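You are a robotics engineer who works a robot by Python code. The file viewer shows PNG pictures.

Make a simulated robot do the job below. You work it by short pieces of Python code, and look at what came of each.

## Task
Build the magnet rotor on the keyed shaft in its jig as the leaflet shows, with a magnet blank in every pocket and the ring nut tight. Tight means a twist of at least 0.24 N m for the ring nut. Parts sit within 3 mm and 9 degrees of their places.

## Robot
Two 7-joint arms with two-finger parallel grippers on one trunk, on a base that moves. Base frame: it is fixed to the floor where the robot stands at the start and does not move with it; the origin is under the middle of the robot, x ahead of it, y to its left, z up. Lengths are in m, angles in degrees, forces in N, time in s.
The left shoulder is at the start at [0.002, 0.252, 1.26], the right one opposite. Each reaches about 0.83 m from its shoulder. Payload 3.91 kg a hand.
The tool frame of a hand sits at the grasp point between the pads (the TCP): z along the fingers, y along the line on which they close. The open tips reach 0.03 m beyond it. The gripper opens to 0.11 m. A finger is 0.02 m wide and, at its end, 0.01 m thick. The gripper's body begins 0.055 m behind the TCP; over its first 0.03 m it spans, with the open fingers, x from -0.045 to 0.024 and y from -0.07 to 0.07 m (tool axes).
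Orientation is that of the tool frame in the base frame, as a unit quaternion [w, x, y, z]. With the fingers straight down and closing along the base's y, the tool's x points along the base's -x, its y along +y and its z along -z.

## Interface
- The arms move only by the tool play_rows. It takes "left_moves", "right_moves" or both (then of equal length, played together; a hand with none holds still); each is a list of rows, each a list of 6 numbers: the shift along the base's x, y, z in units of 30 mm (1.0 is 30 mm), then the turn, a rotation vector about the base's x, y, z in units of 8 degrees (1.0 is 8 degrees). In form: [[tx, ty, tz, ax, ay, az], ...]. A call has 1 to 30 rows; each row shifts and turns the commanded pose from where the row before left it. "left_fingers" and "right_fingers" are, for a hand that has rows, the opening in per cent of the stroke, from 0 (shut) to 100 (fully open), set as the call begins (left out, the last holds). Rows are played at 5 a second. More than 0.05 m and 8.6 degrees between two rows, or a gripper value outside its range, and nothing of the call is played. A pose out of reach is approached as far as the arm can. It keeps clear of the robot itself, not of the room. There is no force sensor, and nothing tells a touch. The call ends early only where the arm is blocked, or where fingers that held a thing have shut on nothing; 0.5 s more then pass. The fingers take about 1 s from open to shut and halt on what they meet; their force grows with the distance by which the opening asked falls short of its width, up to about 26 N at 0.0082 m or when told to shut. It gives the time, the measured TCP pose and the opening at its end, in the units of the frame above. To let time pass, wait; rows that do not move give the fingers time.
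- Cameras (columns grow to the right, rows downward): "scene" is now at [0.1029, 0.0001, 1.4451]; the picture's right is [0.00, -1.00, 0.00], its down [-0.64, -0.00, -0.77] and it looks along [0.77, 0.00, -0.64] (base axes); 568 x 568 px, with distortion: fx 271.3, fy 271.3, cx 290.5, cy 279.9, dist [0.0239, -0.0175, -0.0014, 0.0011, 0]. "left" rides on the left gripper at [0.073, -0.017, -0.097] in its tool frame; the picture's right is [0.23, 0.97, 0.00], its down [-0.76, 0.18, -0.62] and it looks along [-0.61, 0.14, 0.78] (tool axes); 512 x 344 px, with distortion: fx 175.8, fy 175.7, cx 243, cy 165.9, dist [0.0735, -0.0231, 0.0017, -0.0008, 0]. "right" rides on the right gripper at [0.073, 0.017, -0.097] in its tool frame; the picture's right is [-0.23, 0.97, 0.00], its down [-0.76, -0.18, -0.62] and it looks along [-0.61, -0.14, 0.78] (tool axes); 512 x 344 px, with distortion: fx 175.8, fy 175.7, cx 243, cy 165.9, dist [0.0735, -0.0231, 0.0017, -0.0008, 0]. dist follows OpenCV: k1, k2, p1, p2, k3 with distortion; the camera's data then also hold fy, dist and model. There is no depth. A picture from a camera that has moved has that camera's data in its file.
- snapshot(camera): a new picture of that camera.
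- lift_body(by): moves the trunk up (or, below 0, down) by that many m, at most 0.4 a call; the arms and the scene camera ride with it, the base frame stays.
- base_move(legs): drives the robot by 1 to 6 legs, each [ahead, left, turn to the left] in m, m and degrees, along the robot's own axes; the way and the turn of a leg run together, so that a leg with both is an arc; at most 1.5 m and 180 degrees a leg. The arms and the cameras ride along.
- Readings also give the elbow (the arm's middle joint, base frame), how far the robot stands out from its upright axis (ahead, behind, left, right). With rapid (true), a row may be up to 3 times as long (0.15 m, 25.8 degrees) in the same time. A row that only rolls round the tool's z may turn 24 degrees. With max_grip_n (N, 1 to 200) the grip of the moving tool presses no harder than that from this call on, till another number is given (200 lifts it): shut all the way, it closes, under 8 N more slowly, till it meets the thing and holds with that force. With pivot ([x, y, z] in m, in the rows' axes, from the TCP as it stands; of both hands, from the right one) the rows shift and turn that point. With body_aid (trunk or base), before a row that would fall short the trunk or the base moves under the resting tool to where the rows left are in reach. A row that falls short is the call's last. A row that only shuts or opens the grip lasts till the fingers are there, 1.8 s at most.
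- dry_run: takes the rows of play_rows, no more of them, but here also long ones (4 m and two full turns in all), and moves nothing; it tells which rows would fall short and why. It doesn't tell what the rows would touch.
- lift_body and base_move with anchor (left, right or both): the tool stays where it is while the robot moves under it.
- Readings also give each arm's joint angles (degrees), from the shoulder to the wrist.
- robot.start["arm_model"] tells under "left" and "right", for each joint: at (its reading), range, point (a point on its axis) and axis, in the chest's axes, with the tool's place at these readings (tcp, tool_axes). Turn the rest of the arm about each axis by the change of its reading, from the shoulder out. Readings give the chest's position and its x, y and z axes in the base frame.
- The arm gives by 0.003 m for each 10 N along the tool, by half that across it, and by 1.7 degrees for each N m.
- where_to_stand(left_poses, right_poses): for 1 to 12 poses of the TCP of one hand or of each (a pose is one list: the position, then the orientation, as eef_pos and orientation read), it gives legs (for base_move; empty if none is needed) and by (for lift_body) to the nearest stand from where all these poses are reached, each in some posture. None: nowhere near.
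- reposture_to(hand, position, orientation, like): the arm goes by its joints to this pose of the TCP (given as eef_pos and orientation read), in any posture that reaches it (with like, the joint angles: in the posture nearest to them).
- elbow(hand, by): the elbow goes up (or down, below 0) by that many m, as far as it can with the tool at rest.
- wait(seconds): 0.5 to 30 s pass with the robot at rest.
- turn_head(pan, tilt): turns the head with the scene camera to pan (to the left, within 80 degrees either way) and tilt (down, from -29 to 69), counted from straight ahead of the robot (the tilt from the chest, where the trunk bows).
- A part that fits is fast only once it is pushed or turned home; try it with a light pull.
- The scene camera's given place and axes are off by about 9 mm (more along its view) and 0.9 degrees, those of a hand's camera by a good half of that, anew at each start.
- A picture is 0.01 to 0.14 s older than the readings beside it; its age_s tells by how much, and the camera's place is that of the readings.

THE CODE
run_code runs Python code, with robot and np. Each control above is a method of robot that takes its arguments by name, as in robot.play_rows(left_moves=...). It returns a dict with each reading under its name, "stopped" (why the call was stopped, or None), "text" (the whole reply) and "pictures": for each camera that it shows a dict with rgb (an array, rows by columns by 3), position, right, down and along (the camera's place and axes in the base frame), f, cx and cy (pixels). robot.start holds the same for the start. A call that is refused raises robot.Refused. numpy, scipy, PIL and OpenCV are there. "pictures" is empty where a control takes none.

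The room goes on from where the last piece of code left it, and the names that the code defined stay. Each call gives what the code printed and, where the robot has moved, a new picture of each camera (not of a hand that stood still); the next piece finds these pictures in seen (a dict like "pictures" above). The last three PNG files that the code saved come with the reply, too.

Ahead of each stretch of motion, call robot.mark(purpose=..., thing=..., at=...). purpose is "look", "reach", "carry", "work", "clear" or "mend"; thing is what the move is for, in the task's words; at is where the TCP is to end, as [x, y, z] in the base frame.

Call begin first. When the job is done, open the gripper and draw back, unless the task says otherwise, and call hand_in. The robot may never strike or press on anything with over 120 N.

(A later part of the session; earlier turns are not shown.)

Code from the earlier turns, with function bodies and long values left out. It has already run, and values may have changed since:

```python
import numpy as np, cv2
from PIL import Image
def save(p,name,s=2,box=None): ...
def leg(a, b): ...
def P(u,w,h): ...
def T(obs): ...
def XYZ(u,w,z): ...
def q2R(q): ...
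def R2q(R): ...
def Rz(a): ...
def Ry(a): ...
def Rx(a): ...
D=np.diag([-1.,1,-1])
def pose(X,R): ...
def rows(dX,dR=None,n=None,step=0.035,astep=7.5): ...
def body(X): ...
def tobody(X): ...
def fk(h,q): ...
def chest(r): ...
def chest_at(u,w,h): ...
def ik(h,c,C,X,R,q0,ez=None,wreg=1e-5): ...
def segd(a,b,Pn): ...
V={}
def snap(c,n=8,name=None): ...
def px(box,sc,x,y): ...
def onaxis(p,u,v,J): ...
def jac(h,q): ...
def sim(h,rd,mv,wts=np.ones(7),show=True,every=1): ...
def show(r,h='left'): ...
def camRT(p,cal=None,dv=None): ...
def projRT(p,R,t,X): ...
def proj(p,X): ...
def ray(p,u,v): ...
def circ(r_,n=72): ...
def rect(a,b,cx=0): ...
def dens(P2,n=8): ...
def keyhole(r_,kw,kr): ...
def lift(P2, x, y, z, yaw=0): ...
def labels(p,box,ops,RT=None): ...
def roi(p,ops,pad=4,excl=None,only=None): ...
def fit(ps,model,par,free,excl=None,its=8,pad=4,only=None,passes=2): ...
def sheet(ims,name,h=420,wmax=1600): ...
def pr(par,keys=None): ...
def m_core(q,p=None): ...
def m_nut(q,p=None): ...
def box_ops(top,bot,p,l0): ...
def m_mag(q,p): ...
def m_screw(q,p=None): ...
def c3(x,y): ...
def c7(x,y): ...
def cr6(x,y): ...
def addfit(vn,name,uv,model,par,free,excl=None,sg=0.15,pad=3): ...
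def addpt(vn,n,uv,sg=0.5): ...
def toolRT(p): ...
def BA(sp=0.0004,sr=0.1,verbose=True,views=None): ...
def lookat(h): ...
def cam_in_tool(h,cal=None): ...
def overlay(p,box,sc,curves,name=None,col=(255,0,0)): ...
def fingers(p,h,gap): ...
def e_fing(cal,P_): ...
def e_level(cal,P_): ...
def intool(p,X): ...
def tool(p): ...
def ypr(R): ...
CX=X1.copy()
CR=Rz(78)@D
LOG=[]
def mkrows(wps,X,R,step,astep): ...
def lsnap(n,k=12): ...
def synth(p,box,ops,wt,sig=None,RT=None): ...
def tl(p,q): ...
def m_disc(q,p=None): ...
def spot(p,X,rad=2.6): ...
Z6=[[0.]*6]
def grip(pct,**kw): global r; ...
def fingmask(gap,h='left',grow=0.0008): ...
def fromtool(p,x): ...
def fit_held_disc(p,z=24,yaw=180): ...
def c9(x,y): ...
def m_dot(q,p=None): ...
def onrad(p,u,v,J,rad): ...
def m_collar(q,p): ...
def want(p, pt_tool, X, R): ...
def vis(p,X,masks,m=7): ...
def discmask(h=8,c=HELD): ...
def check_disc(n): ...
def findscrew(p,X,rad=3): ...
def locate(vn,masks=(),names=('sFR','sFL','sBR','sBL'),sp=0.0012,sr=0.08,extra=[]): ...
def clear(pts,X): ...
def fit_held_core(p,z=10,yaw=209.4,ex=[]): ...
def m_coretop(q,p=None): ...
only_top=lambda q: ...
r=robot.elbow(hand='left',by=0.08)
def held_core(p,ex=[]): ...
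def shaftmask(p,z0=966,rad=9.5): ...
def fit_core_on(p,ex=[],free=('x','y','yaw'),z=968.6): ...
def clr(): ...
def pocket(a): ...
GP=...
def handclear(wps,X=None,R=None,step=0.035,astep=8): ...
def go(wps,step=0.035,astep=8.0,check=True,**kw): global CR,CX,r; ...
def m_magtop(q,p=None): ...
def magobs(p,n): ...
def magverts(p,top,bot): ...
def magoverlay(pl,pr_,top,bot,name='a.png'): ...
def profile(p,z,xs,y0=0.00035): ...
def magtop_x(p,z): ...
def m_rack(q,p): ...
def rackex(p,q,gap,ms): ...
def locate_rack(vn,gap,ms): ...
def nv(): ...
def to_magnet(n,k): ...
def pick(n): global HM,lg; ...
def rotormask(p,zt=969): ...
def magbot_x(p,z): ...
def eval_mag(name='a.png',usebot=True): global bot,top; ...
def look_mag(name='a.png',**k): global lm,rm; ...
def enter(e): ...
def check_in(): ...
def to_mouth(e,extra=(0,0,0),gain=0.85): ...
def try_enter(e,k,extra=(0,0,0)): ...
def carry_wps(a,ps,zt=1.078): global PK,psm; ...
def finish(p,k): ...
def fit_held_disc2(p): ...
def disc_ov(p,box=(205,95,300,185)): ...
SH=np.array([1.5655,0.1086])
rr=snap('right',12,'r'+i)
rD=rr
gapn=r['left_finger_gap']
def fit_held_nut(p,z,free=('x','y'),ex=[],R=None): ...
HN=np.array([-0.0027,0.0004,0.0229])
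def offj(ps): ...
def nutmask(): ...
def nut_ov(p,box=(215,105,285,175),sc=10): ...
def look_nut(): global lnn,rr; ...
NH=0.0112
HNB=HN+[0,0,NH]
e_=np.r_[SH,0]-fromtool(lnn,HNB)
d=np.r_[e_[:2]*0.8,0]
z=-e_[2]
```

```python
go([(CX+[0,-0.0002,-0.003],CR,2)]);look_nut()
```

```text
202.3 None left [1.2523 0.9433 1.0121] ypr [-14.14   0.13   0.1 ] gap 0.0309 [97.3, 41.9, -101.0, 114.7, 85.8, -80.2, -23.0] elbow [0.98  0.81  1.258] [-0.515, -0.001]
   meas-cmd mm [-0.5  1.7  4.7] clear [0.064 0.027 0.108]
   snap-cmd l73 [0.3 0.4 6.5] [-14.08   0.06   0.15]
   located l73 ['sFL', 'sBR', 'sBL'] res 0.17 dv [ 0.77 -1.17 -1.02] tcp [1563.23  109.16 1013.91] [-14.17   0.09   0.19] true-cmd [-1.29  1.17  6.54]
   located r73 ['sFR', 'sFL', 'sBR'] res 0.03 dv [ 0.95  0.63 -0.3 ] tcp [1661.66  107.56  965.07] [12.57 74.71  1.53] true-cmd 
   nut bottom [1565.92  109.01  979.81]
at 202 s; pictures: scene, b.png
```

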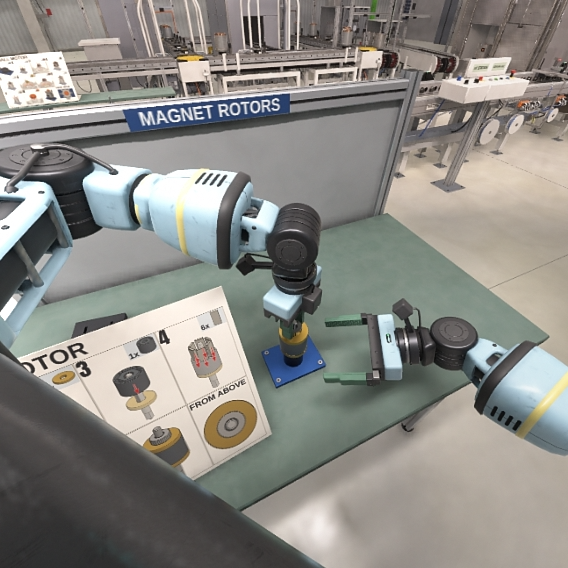

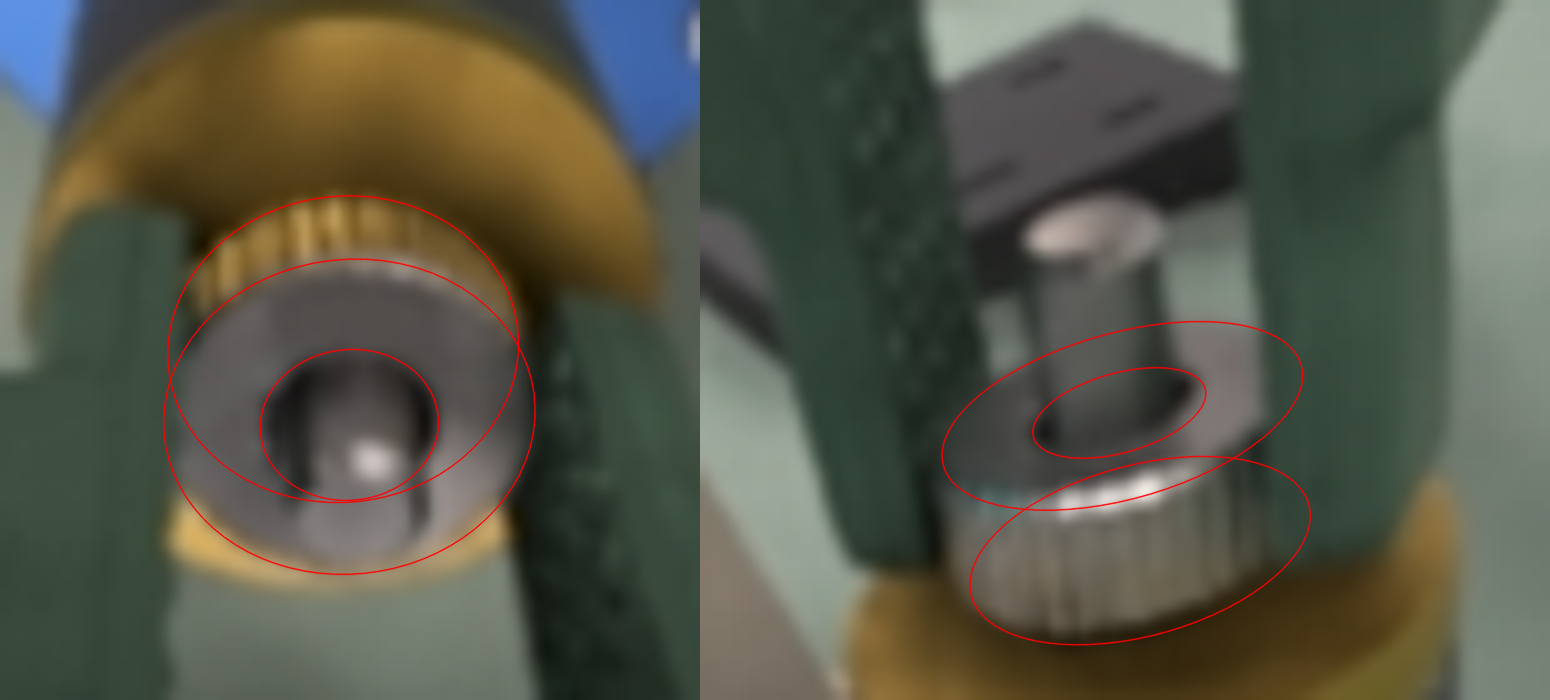

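```python
import inspect
print(CX, ypr(CR), SH, HN, HNB, NH, gapn)
print(r['text'])
```

```text
[1.5645 0.108  1.0074] [-14.   0.   0.] [1.5655 0.1086] [-0.0027  0.0004  0.0229] [-0.0027  0.0004  0.0341] 0.0112 0.0309
t: 202.3
left_eef_pos: [1.564, 0.1097, 1.0121]
left_orientation: [-0.001, 0.123, 0.992, 0.001]
left_finger_gap: 0.0309
left_joint angles: [97.3, 41.9, -101.0, 114.7, 85.8, -80.2, -23.0]
left_elbow: [1.2714, 0.0316, 1.2582]
right_eef_pos: [1.6606, 0.1075, 0.964]
right_orientation: [-0.605, -0.078, 0.79, -0.057]
right_finger_gap: 0.1099
right_joint angles: [64.1, 19.4, -83.2, 76.1, 140.8, -50.0, 87.4]
right_elbow: [2.0526, -0.07, 1.0859]
left joints allow a turn about the tool's z of: [150.0, -190.0]
trunk travel left (down, up): [-0.515, -0.001]
robot x, y, heading: [1.6793, -0.2949, 82.3]
stands out: [0.506, 0.28, 0.521, 0.406]
chest position: [1.6778, -0.3156, 1.2627]
chest axes: [[0.1407, 0.9831, -0.1167], [-0.9899, 0.1417, 0.0001], [0.0166, 0.1155, 0.9932]]
head pan, tilt: [25.0, 44.9]
at 202 s; pictures: none, as the robot has not moved
```

```python
look_nut()
save(lnn,'a.png',2); save(rr,'c.png',2)
```

```text
snap-cmd l74 [0.3 0.4 6.5] [-14.08   0.06   0.15]
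   located l74 ['sFL', 'sBR', 'sBL'] res 0.17 dv [ 0.77 -1.17 -1.03] tcp [1563.23  109.16 1013.92] [-14.17   0.09   0.19] true-cmd [-1.3   1.17  6.55]
   located r74 ['sFR', 'sFL', 'sBR'] res 0.04 dv [ 0.95  0.63 -0.31] tcp [1661.67  107.57  965.08] [12.57 74.71  1.53] true-cmd 
   nut bottom [1565.92  109.    979.82]
at 202 s; pictures: b.png, a.png, c.png
```

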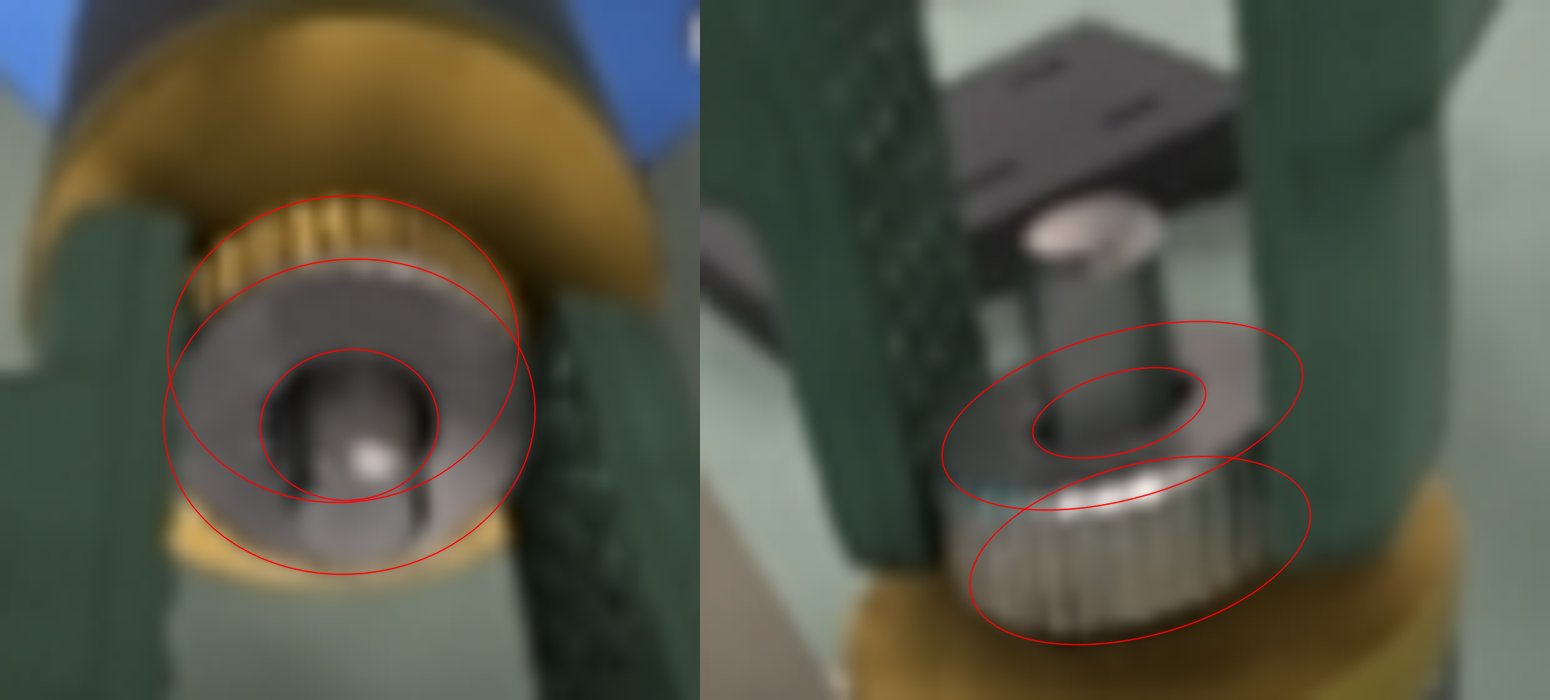

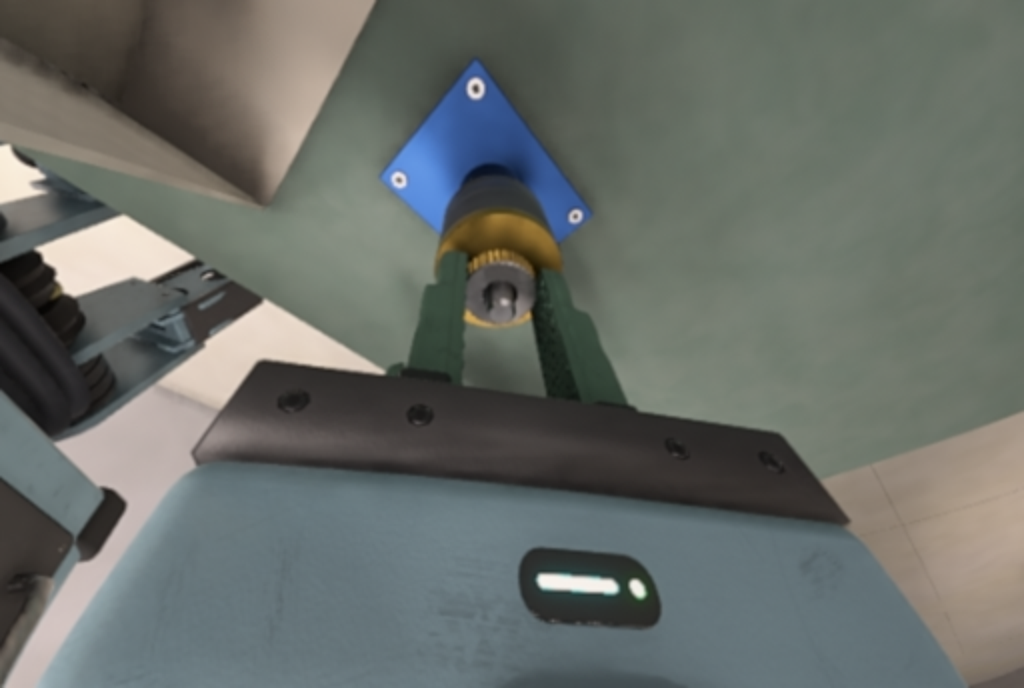

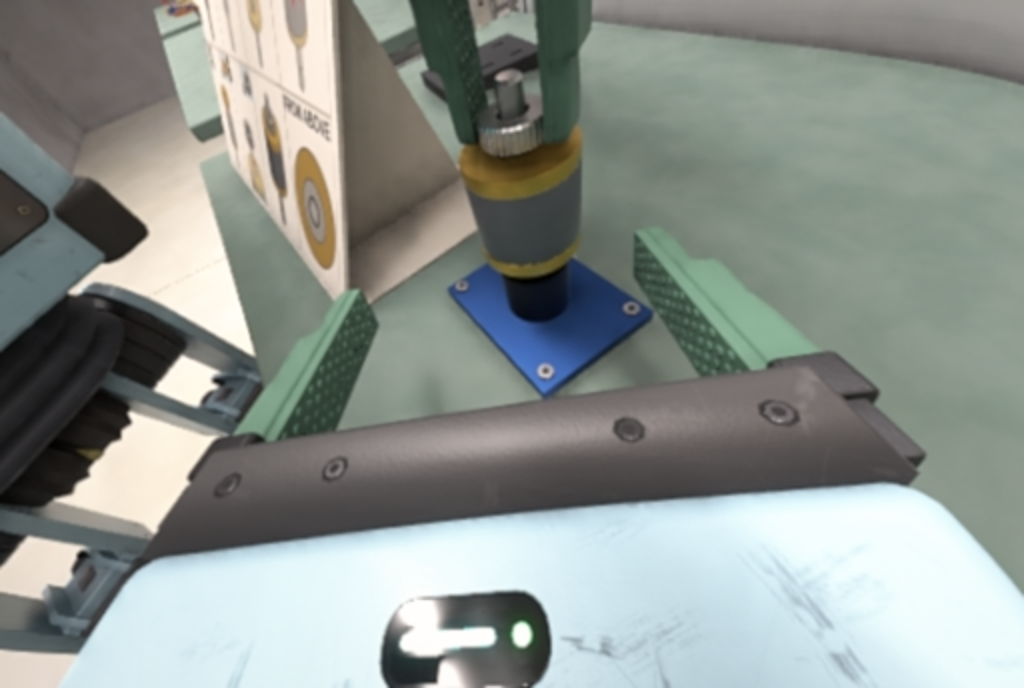

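```python
rN0,lN0=rr,lnn
ECC=np.array([-1.5,1.1,0])/1000
def stroke_wps(p0,p1,X0,ecc,dz=0,st=8.2):
    n=int(np.ceil(abs(p1-p0)/st));out=[]
    for i in range(1,n+1):
        p=p0+(p1-p0)*i/n
        out.append((X0+(Rz(p0)@D-Rz(p)@D)@ecc+np.array([0,0,dz*i/n]),p,1))
    return out
wps=stroke_wps(-14,-158,CX.copy(),ECC,dz=0.0)
# clearance to the right hand
GR=np.array(r['right_eef_pos'])+(GP*np.array([1,-1,1]))@q2R(r['right_orientation']).T
from scipy.spatial import cKDTree
KR=cKDTree(GR)
print([round(KR.query(w[0]+GP@(Rz(w[1])@D).T)[0].min(),3) for w in wps])
print(handclear(wps))
mv,_,_=mkrows(wps,CX,CR,0.035,8.0)
print(robot.dry_run(left_moves=mv)['text'])
o=sim('left',r,mv,show=False);print(np.min([x[1] for x in o],0), o[-1])
```

```text
[np.float64(0.08), np.float64(0.074), np.float64(0.071), np.float64(0.069), np.float64(0.069), np.float64(0.071), np.float64(0.076), np.float64(0.081), np.float64(0.079), np.float64(0.077), np.float64(0.077), np.float64(0.077), np.float64(0.08), np.float64(0.086), np.float64(0.093), np.float64(0.084), np.float64(0.076), np.float64(0.07)]
[0.032 0.032 0.032 0.035 0.033 0.027 0.025 0.024 0.024 0.027 0.035 0.045
 0.053 0.06  0.064 0.063 0.057 0.051]
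every row is in reach
[0.064 0.027 0.108] (array([  99.38  ,   41.027 , -103.4977,  113.9104,   87.1639,  -78.3551,
       -167.2125]), array([0.069, 0.03 , 0.112]))
at 202 s; pictures: scene
```

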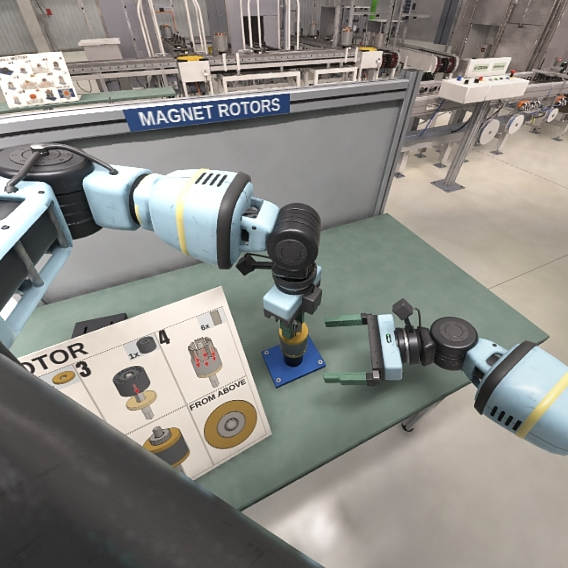

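```python
robot.mark(purpose="work",thing="ring nut",at=[float(v) for v in wps[-1][0]])
go(wps)
look_nut(); rN1,lN1=rr,lnn
```

```text
206.3 None left [1.2552 0.9462 1.0125] ypr [-158.1     0.27   -0.18] gap 0.0309 [99.4, 41.1, -103.4, 114.5, 86.7, -78.3, -166.5] elbow [0.987 0.807 1.262] [-0.515, -0.001]
   meas-cmd mm [ 0.9 -0.9  5.1] clear [0.068 0.029 0.111]
   snap-cmd l75 [ 0.3 -2.   6. ] [-157.97    0.22   -0.09]
   located l75 ['sFR', 'sBR'] res 0.21 dv [-1.03 -1.53 -0.92] tcp [1568.46  110.08 1013.12] [-157.86    0.25   -0.13] true-cmd [ 1.23 -0.2   5.75]
   located r75 ['sFR', 'sFL', 'sBR'] res 0.08 dv [ 0.79  0.8  -0.6 ] tcp [1662.13  107.38  965.42] [12.61 74.69  1.56] true-cmd 
   nut bottom [1566.21  108.82  979.01]
at 206 s; pictures: scene, left, b.png
```

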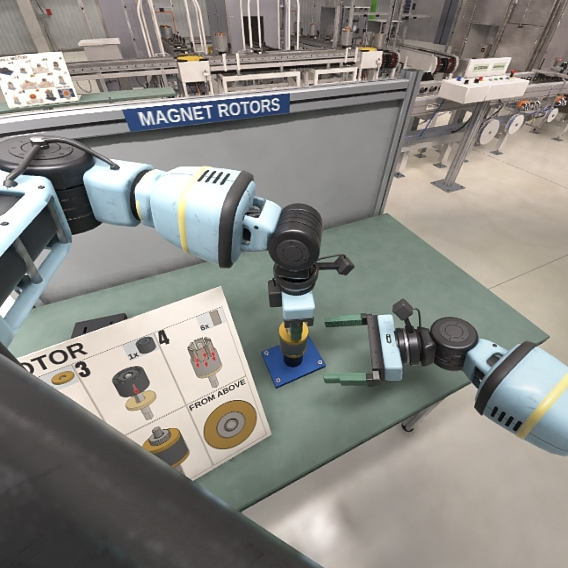

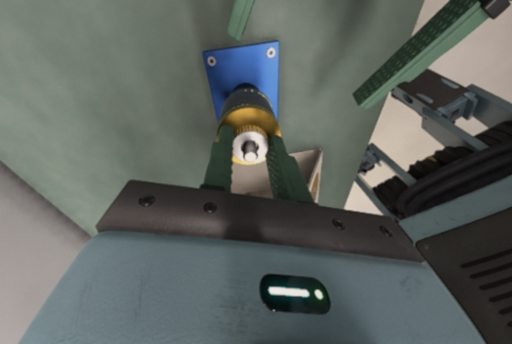

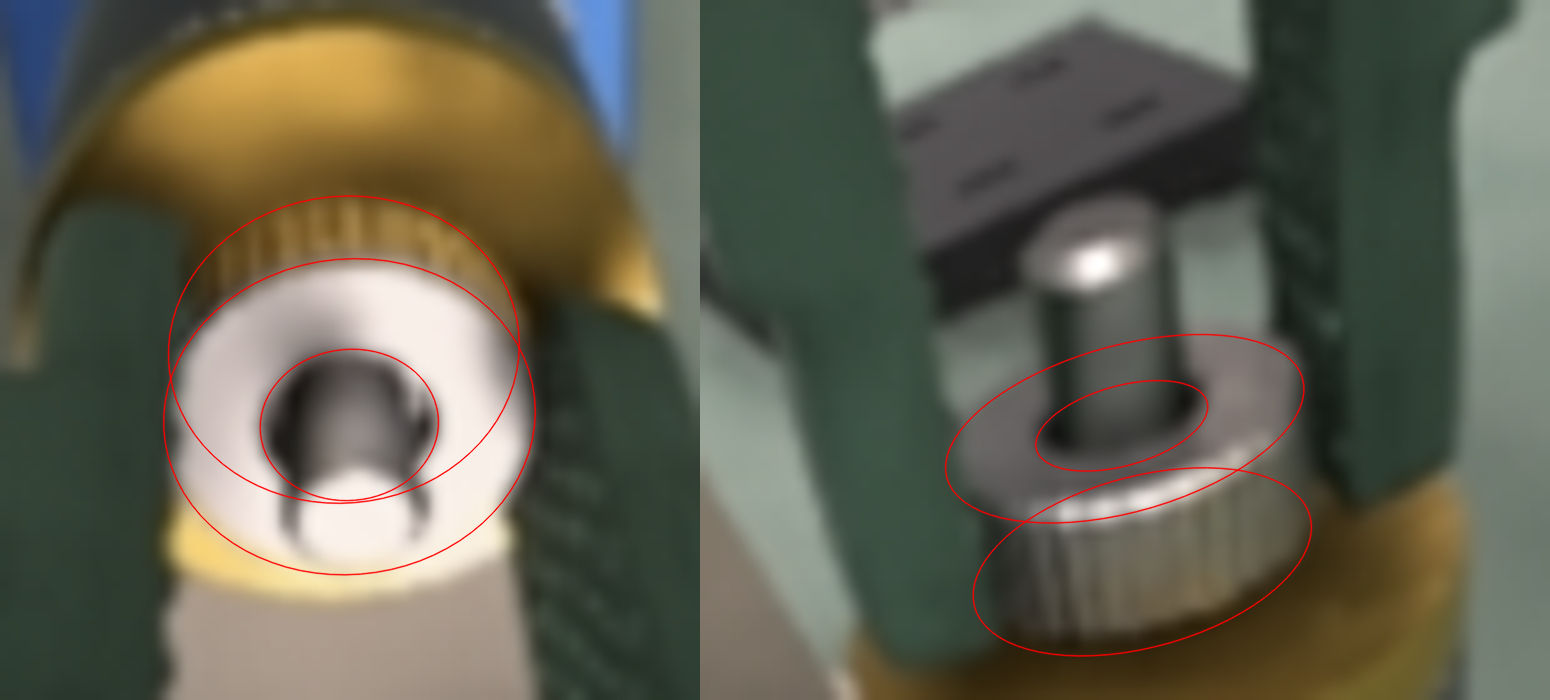

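```python
def rect(p,R=15.6,z0=960,z1=1000,a0=-50,a1=50,c=SH):
    # unwrap the cylinder of radius R facing the camera
    Rc,t=camRT(p);a=np.degrees(np.arctan2(t[1]-c[1],t[0]-c[0]))
    A=np.radians(a+np.linspace(a0,a1,201));Z=np.arange(z1,z0,-0.1)
    P=np.stack(np.broadcast_arrays(c[0]+R/1000*np.cos(A)[None],c[1]+R/1000*np.sin(A)[None],Z[:,None]/1000),-1)
    uv=proj(p,P.reshape(-1,3)).reshape(len(Z),len(A),2).astype(np.float32)
    return cv2.remap(p['fl'],uv[...,0],uv[...,1],cv2.INTER_CUBIC),Z
ims=[]
for p in [rD,rN0,rN1]:
    im,Z=rect(p);im=np.clip(im*1.4,0,255).astype(np.uint8).copy()
    for z in range(960,1001,5):
        y=int((1000-z)*10);cv2.line(im,(0,y),(15,y),(255,0,0),1);cv2.putText(im,str(z),(16,y+4),0,0.35,(255,0,0))
    ims.append(im)
Image.fromarray(np.concatenate(ims,1)).resize((1206,800)).save('a.png')
box=(215,15,300,105)
Image.fromarray(np.concatenate([overlay(p,box,8,[]) for p in [rN0,rN1]],1)).save('b.png')
print(camRT(rN1)[1])
```

```text
[1.7324 0.1346 1.0609]
at 206 s; pictures: a.png, b.png
```

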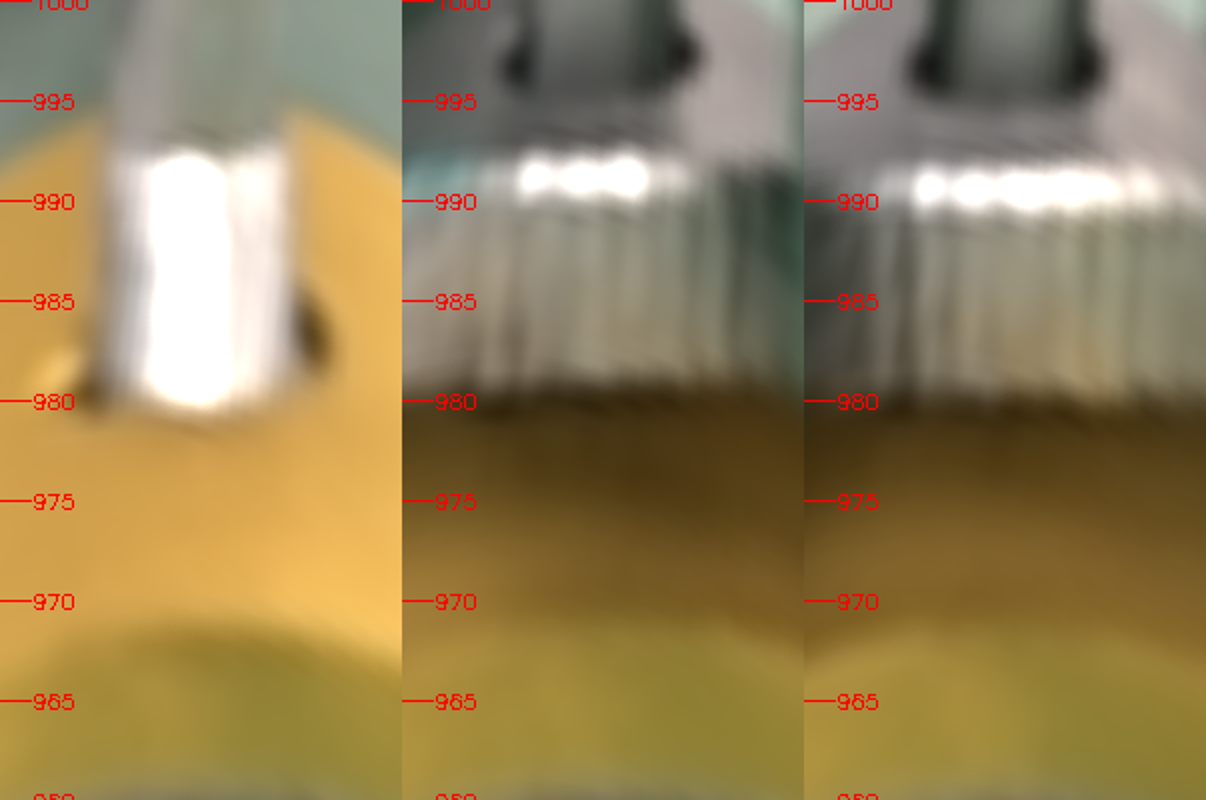

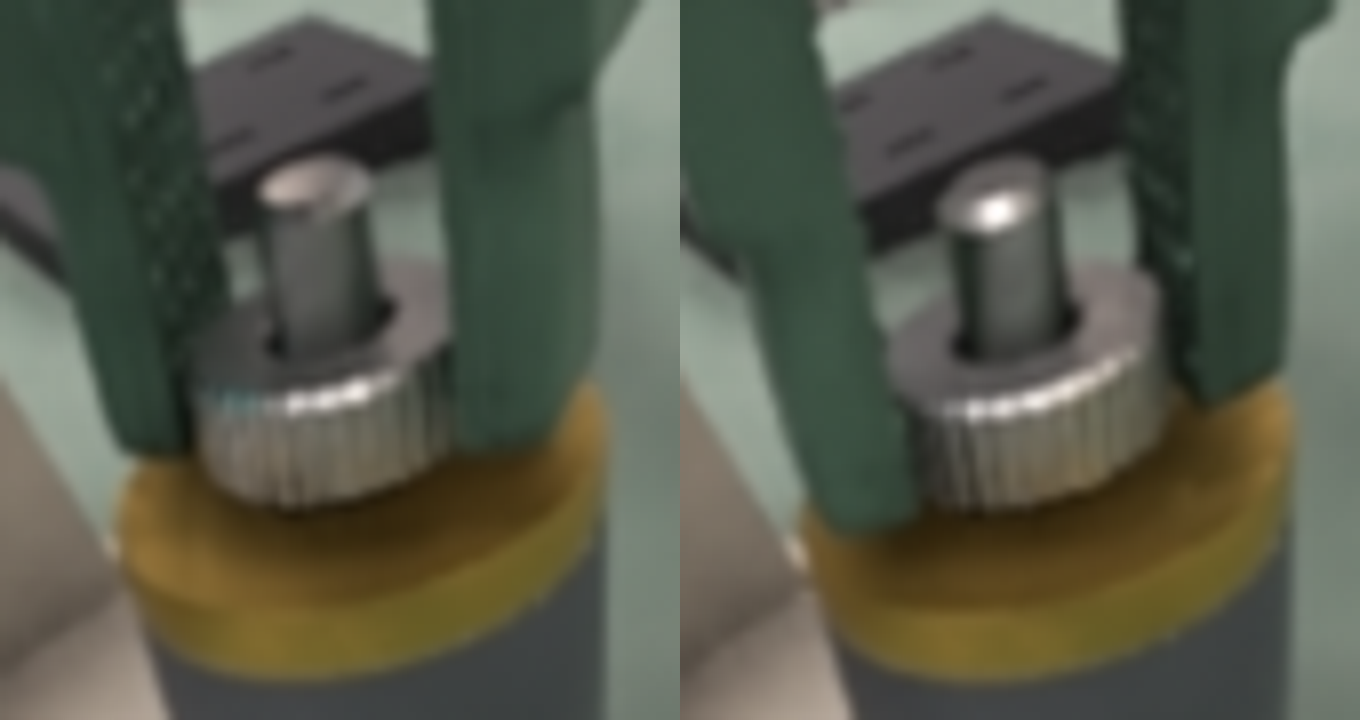

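```python
for k in [k for k in V if k.startswith('l') and k[1:].isdigit() and int(k[1:])>=64]:
    p=V[k]
    if 'cmd' in p and 'dv' in p:
        Rt,t=tool(p);ax=t+Rt@np.array([-1.2,-0.7,28])/1000+np.array([0,0,0.028])
        print(k,np.round(p['cmd'][0]*1000,1),ypr(p['cmd'][1])[0],'axis-cmd',np.round((ax-p['cmd'][0])*1000,2),'axis',np.round(ax*1000,2),ypr(Rt))
def nutz(p,c=SH):
    im,Z=rect(p,a0=-15,a1=20,c=c);g=im.mean(1)
    b=g[:,2]
    m=(Z>984)&(Z<994);w=np.clip(b[m]-0.5*(b[m].max()+np.median(b[m])),0,None);zt=(w*Z[m]).sum()/w.sum()
    d=-np.gradient(b);m=(Z>zt-13)&(Z<zt-8.5);w=np.clip(d[m]-0.4*d[m].max(),0,None);zb=(w*Z[m]).sum()/w.sum()
    return round(zt,2),round(zb,2)
print(nutz(rN0),nutz(rN1))
```

```text
l64 [1565.3  108.1 1045.2] -49.3 axis-cmd [-0.22 -0.56  2.97] axis [1565.04  107.51 1048.2 ] [-49.51   0.13   0.23]
l65 [1565.8  107.4 1009.6] -48.09 axis-cmd [ 0.95 -0.86  4.17] axis [1566.76  106.53 1013.73] [-48.31   0.22  -0.24]
l66 [1564.9  107.5  998.3] -48.09 axis-cmd [ 0.85 -0.59  4.07] axis [1565.76  106.9  1002.33] [-48.36   0.16  -0.16]
l69 [1563.3  109.2 1042.5] -14.0 axis-cmd [-1.05 -0.56  4.73] axis [1562.23  108.63 1047.23] [-14.21   0.11   0.22]
l70 [1564.5  108.6 1019.4] -14.0 axis-cmd [-0.73 -0.8   4.1 ] axis [1563.79  107.79 1023.47] [-14.19  -0.     0.22]
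l71 [1564.5  108.6 1014.9] -14.0 axis-cmd [-0.87  0.07  4.26] axis [1563.66  108.66 1019.13] [-14.23   0.07   0.14]
l72 [1564.5  108.2 1010.4] -14.0 axis-cmd [-0.42  0.2   3.51] axis [1564.1   108.39 1013.88] [-14.16   0.04   0.15]
l73 [1564.5  108.  1007.4] -14.0 axis-cmd [-0.32  0.29  6.53] axis [1564.2   108.28 1013.9 ] [-14.17   0.09   0.19]
l74 [1564.5  108.  1007.4] -14.0 axis-cmd [-0.33  0.29  6.54] axis [1564.2   108.28 1013.91] [-14.17   0.09   0.19]
l75 [1567.2  110.3 1007.4] -158.0 axis-cmd [-0.05  0.1   5.74] axis [1567.17  110.38 1013.12] [-157.86    0.25   -0.13]
(np.float64(991.17), np.float64(981.04)) (np.float64(990.57), np.float64(980.43))
at 206 s; pictures: none, as the robot has not moved
```

```python
def roll(deg,dz=0.0,n=None):
    n=n or int(np.ceil(abs(deg)/24.0-1e-9))
    return [[0.0,0.0,float(dz/0.03/n),0.0,0.0,float(deg/8/n)]]*n
def play(mv,**kw):
    global r,CX,CR
    r=robot.play_rows(left_moves=mv,**kw)
    for m in mv:
        CX=CX+np.array(m[:3])*0.03;CR=cv2.Rodrigues(np.radians(np.array(m[3:],float)*8))[0]@CR
    show(r);print('   cmd',np.round(CX*1000,1),ypr(CR),'meas-cmd',np.round((np.array(r['left_eef_pos'])-CX)*1000,1),'clear',clr());LOG.append((CX.copy(),CR.copy(),r))
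    if r['stopped']: print(r['text'])
    assert not r['stopped']
XC=np.array([1.5661,0.1089,1.0074])
robot.mark(purpose="work",thing="ring nut",at=[float(v) for v in XC])
play(Z6+rows(XC-CX,Rz(8.0),n=1)+roll(135.5),left_fingers=39)
gapn=r['left_finger_gap']
look_nut();print(nutz(rr))
```

```text
208.6 None left [1.2544 0.9463 1.0101] ypr [-14.25   0.36   0.07] gap 0.0429 [96.1, 41.5, -100.1, 114.5, 85.0, -80.9, -22.8] elbow [0.981 0.808 1.251] [-0.515, -0.001]
   cmd [1566.1  108.9 1007.4] [-14.5   0.    0. ] meas-cmd [ 1.4 -0.1  2.7] clear [0.061 0.023 0.11 ]
   snap-cmd l76 [-0.  -0.1  4. ] [-14.21   0.27   0.18]
   located l76 ['sFL', 'sBR', 'sBL'] res 0.27 dv [ 0.84 -1.02 -0.29] tcp [1565.1   109.49 1010.99] [-14.39   0.3    0.24] true-cmd [-1.    0.59  3.59]
   located r76 ['sFR', 'sFL', 'sBR'] res 0.07 dv [ 0.94  0.78 -0.25] tcp [1661.78  107.89  964.95] [12.48 74.71  1.43] true-cmd 
   nut bottom [1567.68  109.39  976.88]
(np.float64(990.91), np.float64(980.65))
at 209 s; pictures: scene, left, b.png
```

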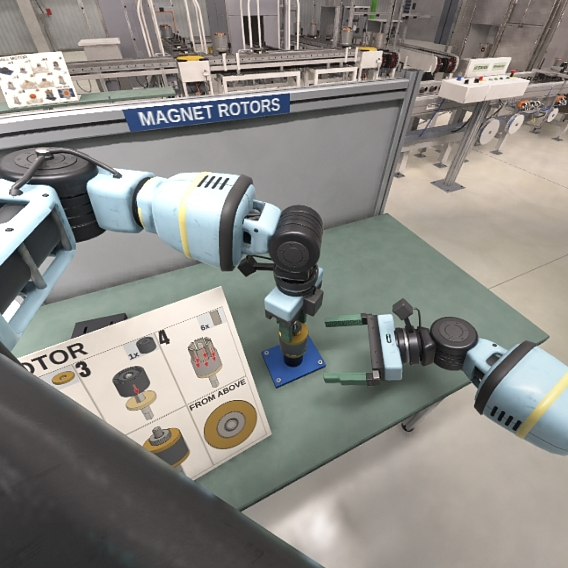

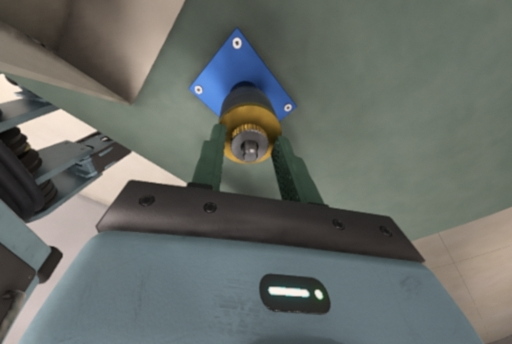

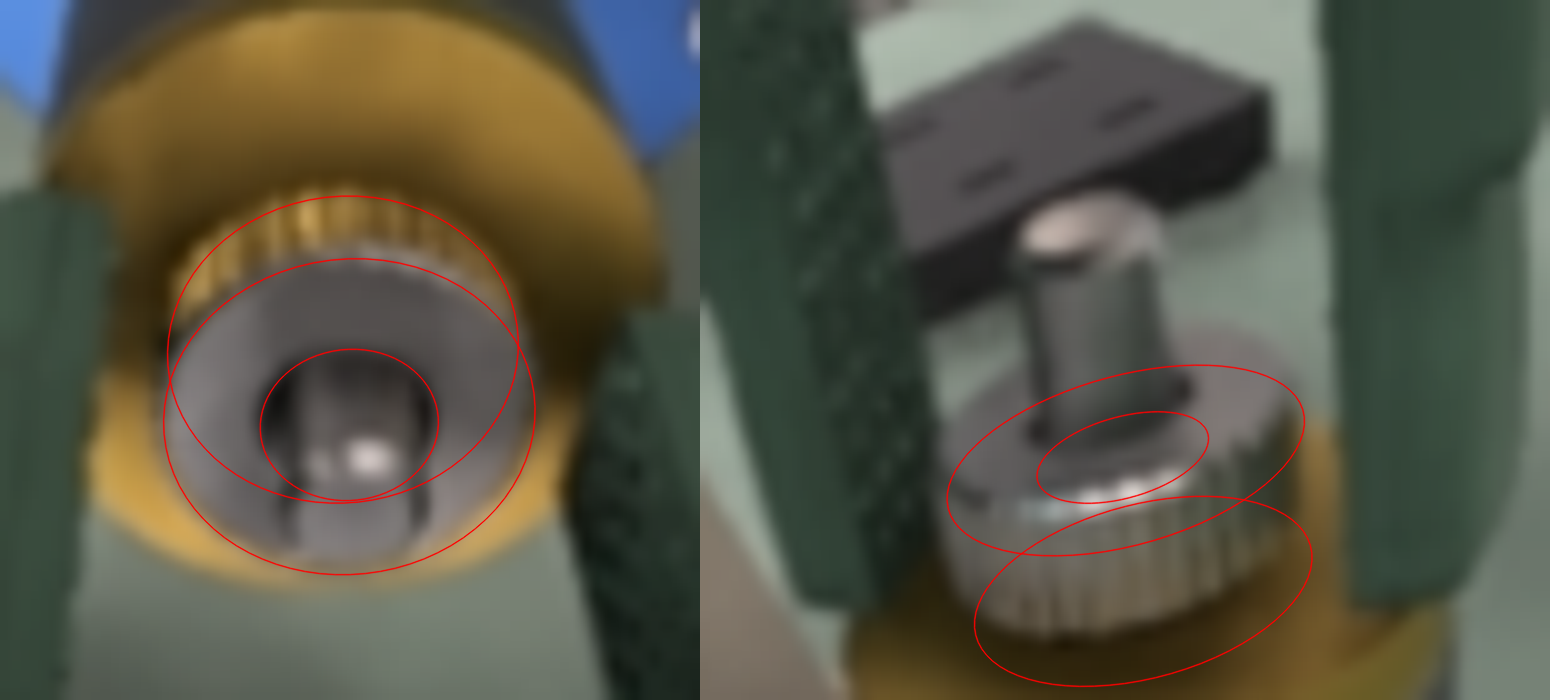

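```python
rN2,lN2=rr,lnn
def nov(X,l=None,rp=None,name='b.png'):
    l=l or lnn;rp=rp or rr
    f=lambda p,box:overlay(p,box,10,[proj(p,lift(circ(15.6),*X)),proj(p,lift(circ(15.6),X[0],X[1],X[2]-NH*1000)),proj(p,lift(circ(7.5),*X)),proj(p,lift(circ(6),X[0],X[1],1003.5))])
    Image.fromarray(np.concatenate([f(l,(215,105,285,175)),f(rp,(215,20,300,90))],1)).save(name)
nov([1565.4,108.6,990.6])
ims=[]
for p in [rN0,rN1,rN2]:
    im,Z=rect(p,z0=955,z1=1015);im=np.clip(im*1.4,0,255).astype(np.uint8).copy()
    for z in range(955,1015,5):
        y=int((1015-z)*10);cv2.line(im,(0,y),(15,y),(255,0,0),1);cv2.putText(im,str(z),(16,y+4),0,0.35,(255,0,0))
    ims.append(im)
Image.fromarray(np.concatenate(ims,1)).resize((1206,1200)).save('a.png')
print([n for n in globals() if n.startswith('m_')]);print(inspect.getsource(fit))
```

```text
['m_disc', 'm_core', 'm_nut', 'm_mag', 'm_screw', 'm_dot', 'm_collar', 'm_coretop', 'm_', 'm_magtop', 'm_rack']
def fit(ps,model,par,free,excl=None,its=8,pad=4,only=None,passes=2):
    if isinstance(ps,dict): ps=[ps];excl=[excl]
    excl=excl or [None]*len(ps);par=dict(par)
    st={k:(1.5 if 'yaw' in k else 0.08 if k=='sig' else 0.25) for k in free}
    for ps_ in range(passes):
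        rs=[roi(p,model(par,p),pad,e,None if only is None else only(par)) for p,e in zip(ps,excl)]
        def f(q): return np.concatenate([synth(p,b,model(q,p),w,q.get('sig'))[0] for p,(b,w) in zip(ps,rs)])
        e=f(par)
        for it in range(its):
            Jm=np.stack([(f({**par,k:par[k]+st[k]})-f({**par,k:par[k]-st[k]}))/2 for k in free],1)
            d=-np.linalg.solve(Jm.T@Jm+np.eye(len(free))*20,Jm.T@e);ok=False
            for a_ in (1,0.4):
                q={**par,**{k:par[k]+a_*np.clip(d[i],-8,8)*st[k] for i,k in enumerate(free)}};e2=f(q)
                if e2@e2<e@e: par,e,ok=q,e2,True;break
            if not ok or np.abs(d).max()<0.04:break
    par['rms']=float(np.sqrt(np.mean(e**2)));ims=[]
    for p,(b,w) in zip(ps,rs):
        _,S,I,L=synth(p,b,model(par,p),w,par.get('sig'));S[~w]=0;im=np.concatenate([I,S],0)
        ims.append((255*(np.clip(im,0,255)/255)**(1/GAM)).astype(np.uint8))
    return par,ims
at 209 s; pictures: b.png, a.png
```

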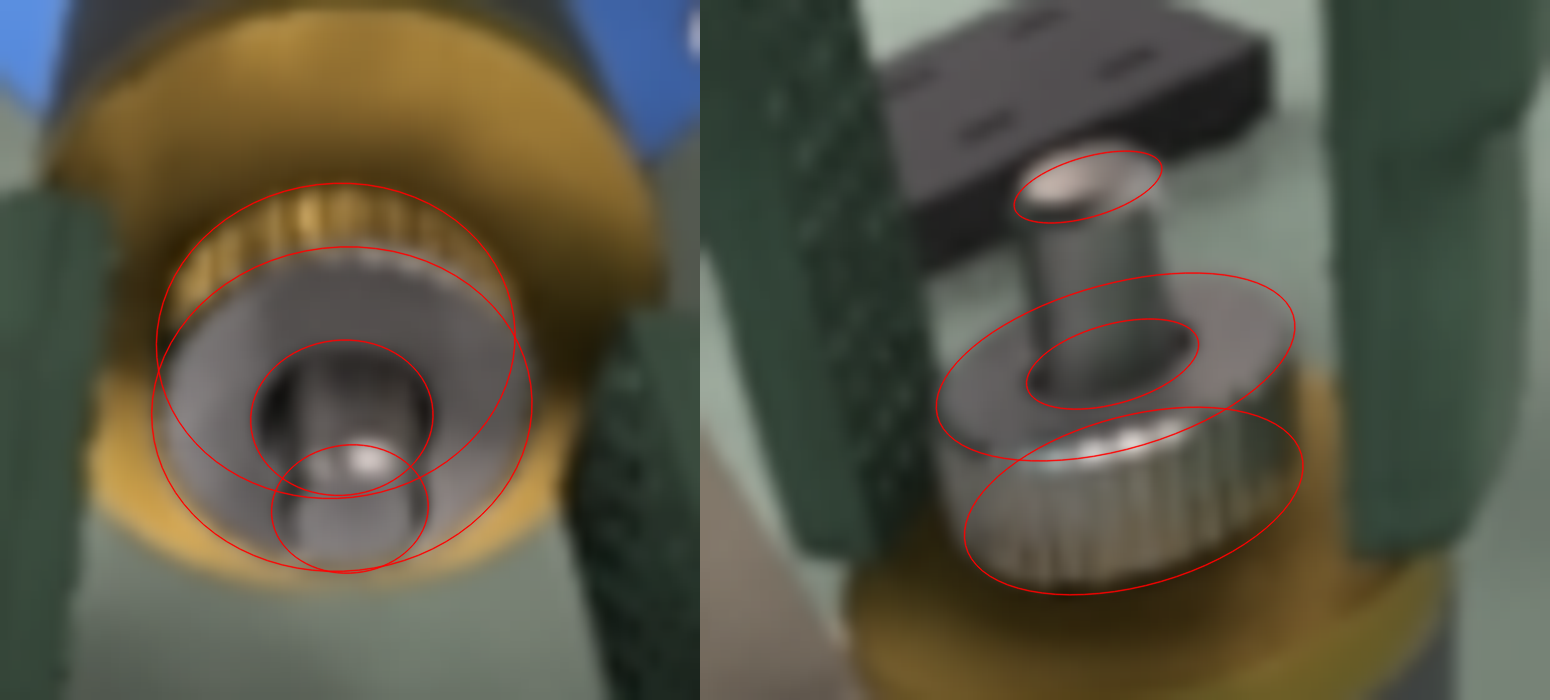

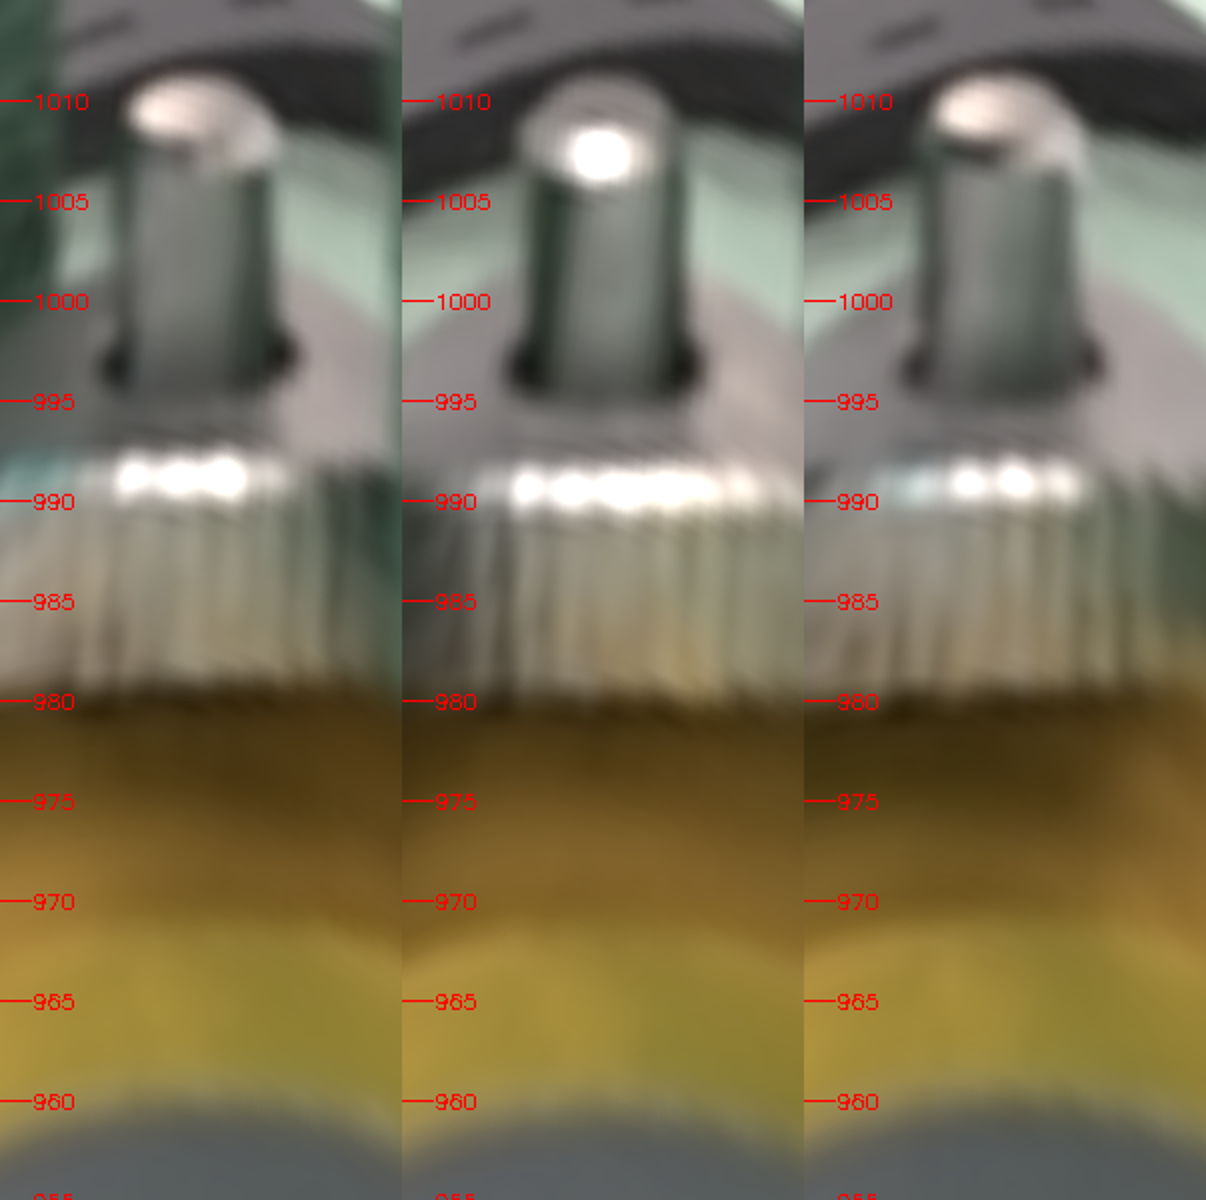

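```python
NC=np.array([1.5657,0.1089,0]);CONST=np.array([-0.1,-0.2,0])/1000
def stroke(deg=143.5,dz=-0.0015,n=6,ey=0.0008,small=True):
    p0=float(ypr(CR)[0]);R0=Rz(p0)@D
    e=R0.T@(NC-CONST-CX);e[1]=ey;e[2]=0
    mv=[];X=CX.copy()
    for i in range(1,n+1):
        Xn=NC-CONST-Rz(p0-deg*i/n)@D@e;Xn[2]=CX[2]+dz*(0.4+0.6*i/n)
        mv.append([*map(float,(Xn-X)/0.03),0.0,0.0,float(-deg/n/8)]);X=Xn
    return mv
mv=stroke();print(np.round(np.array(mv)[:,:3]*30,2))
robot.mark(purpose="work",thing="ring nut",at=[float(v) for v in CX+np.sum(mv,0)[:3]*0.03])
try:
    play(Z6+mv,left_fingers=0)
    gapn=r['left_finger_gap'];look_nut();print(nutz(rr));rN3,lN3=rr,lnn;nov([1565.7,108.9,990.0])
except robot.Refused as ex: print('refused',ex)
```

```text
[[-0.53 -0.64 -0.75]
 [-0.32  0.17 -0.15]
 [-0.23  0.28 -0.15]
 [-0.09  0.35 -0.15]
 [ 0.06  0.36 -0.15]
 [ 0.2   0.3  -0.15]]
210.7 None left [1.2524 0.9447 1.0088] ypr [-158.68    0.32    0.18] gap 0.0308 [99.4, 41.4, -104.3, 114.4, 86.7, -77.4, -167.4] elbow [0.983 0.808 1.266] [-0.515, -0.001]
   cmd [1565.2  109.7 1005.9] [-158.    0.    0.] meas-cmd [-0.2 -1.   2.9] clear [0.069 0.027 0.109]
   snap-cmd l77 [ 0.7 -2.7  4.7] [-158.47    0.17    0.31]
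   located l77 ['sFR', 'sBR'] res 0.09 dv [-2.23 -1.83 -0.55] tcp [1566.13  109.92 1009.81] [-158.43    0.19    0.25] true-cmd [0.94 0.2  3.91]
   located r77 ['sFR', 'sFL', 'sBR'] res 0.1 dv [ 0.82  0.74 -0.49] tcp [1661.98  107.4   965.2 ] [12.5  74.72  1.43] true-cmd 
   nut bottom [1563.92  108.45  975.7 ]
(np.float64(990.52), np.float64(980.19))
at 211 s; pictures: scene, left, b.png
```

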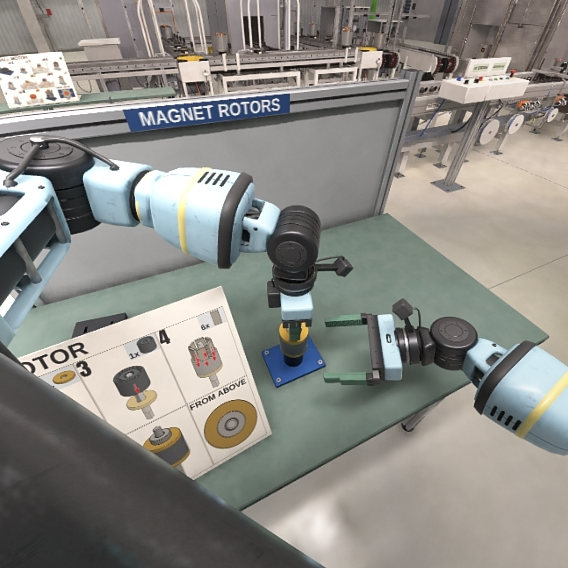

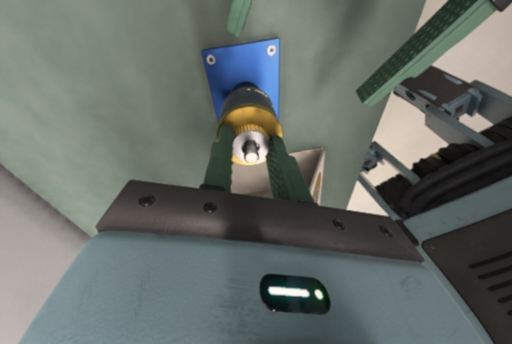

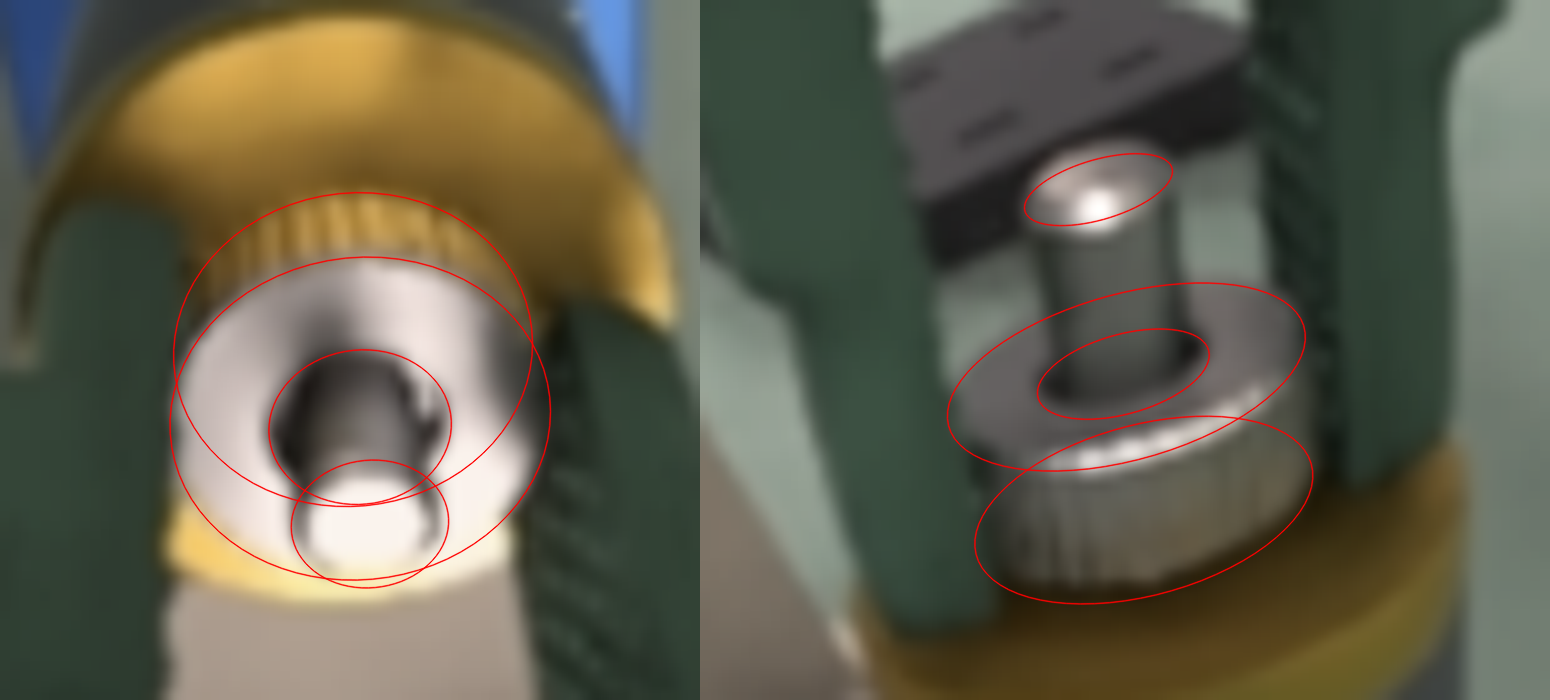

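```python
def strips(ps,name='a.png',z0=955,z1=1015):
    ims=[]
    for p in ps:
        im,Z=rect(p,z0=z0,z1=z1);im=np.clip(im*1.4,0,255).astype(np.uint8).copy()
        for z in range(z0,z1,5):
            y=int((z1-z)*10);cv2.line(im,(0,y),(15,y),(255,0,0),1);cv2.putText(im,str(z),(16,y+4),0,0.35,(255,0,0))
        ims.append(im)
    im=Image.fromarray(np.concatenate(ims,1));im.resize((im.width*2,im.height*2)).save(name)
strips([rN0,rN1,rN2,rN3])
box=(215,15,305,175)
Image.fromarray(np.concatenate([overlay(p,box,5,[]) for p in [rN0,rN1,rN2,rN3]],1)).save('b.png')
box=(210,80,290,175)
Image.fromarray(np.concatenate([overlay(p,box,10,[]) for p in [lN1,lN3]],1)).save('c.png')
```

```text
at 211 s; pictures: a.png, b.png, c.png
```

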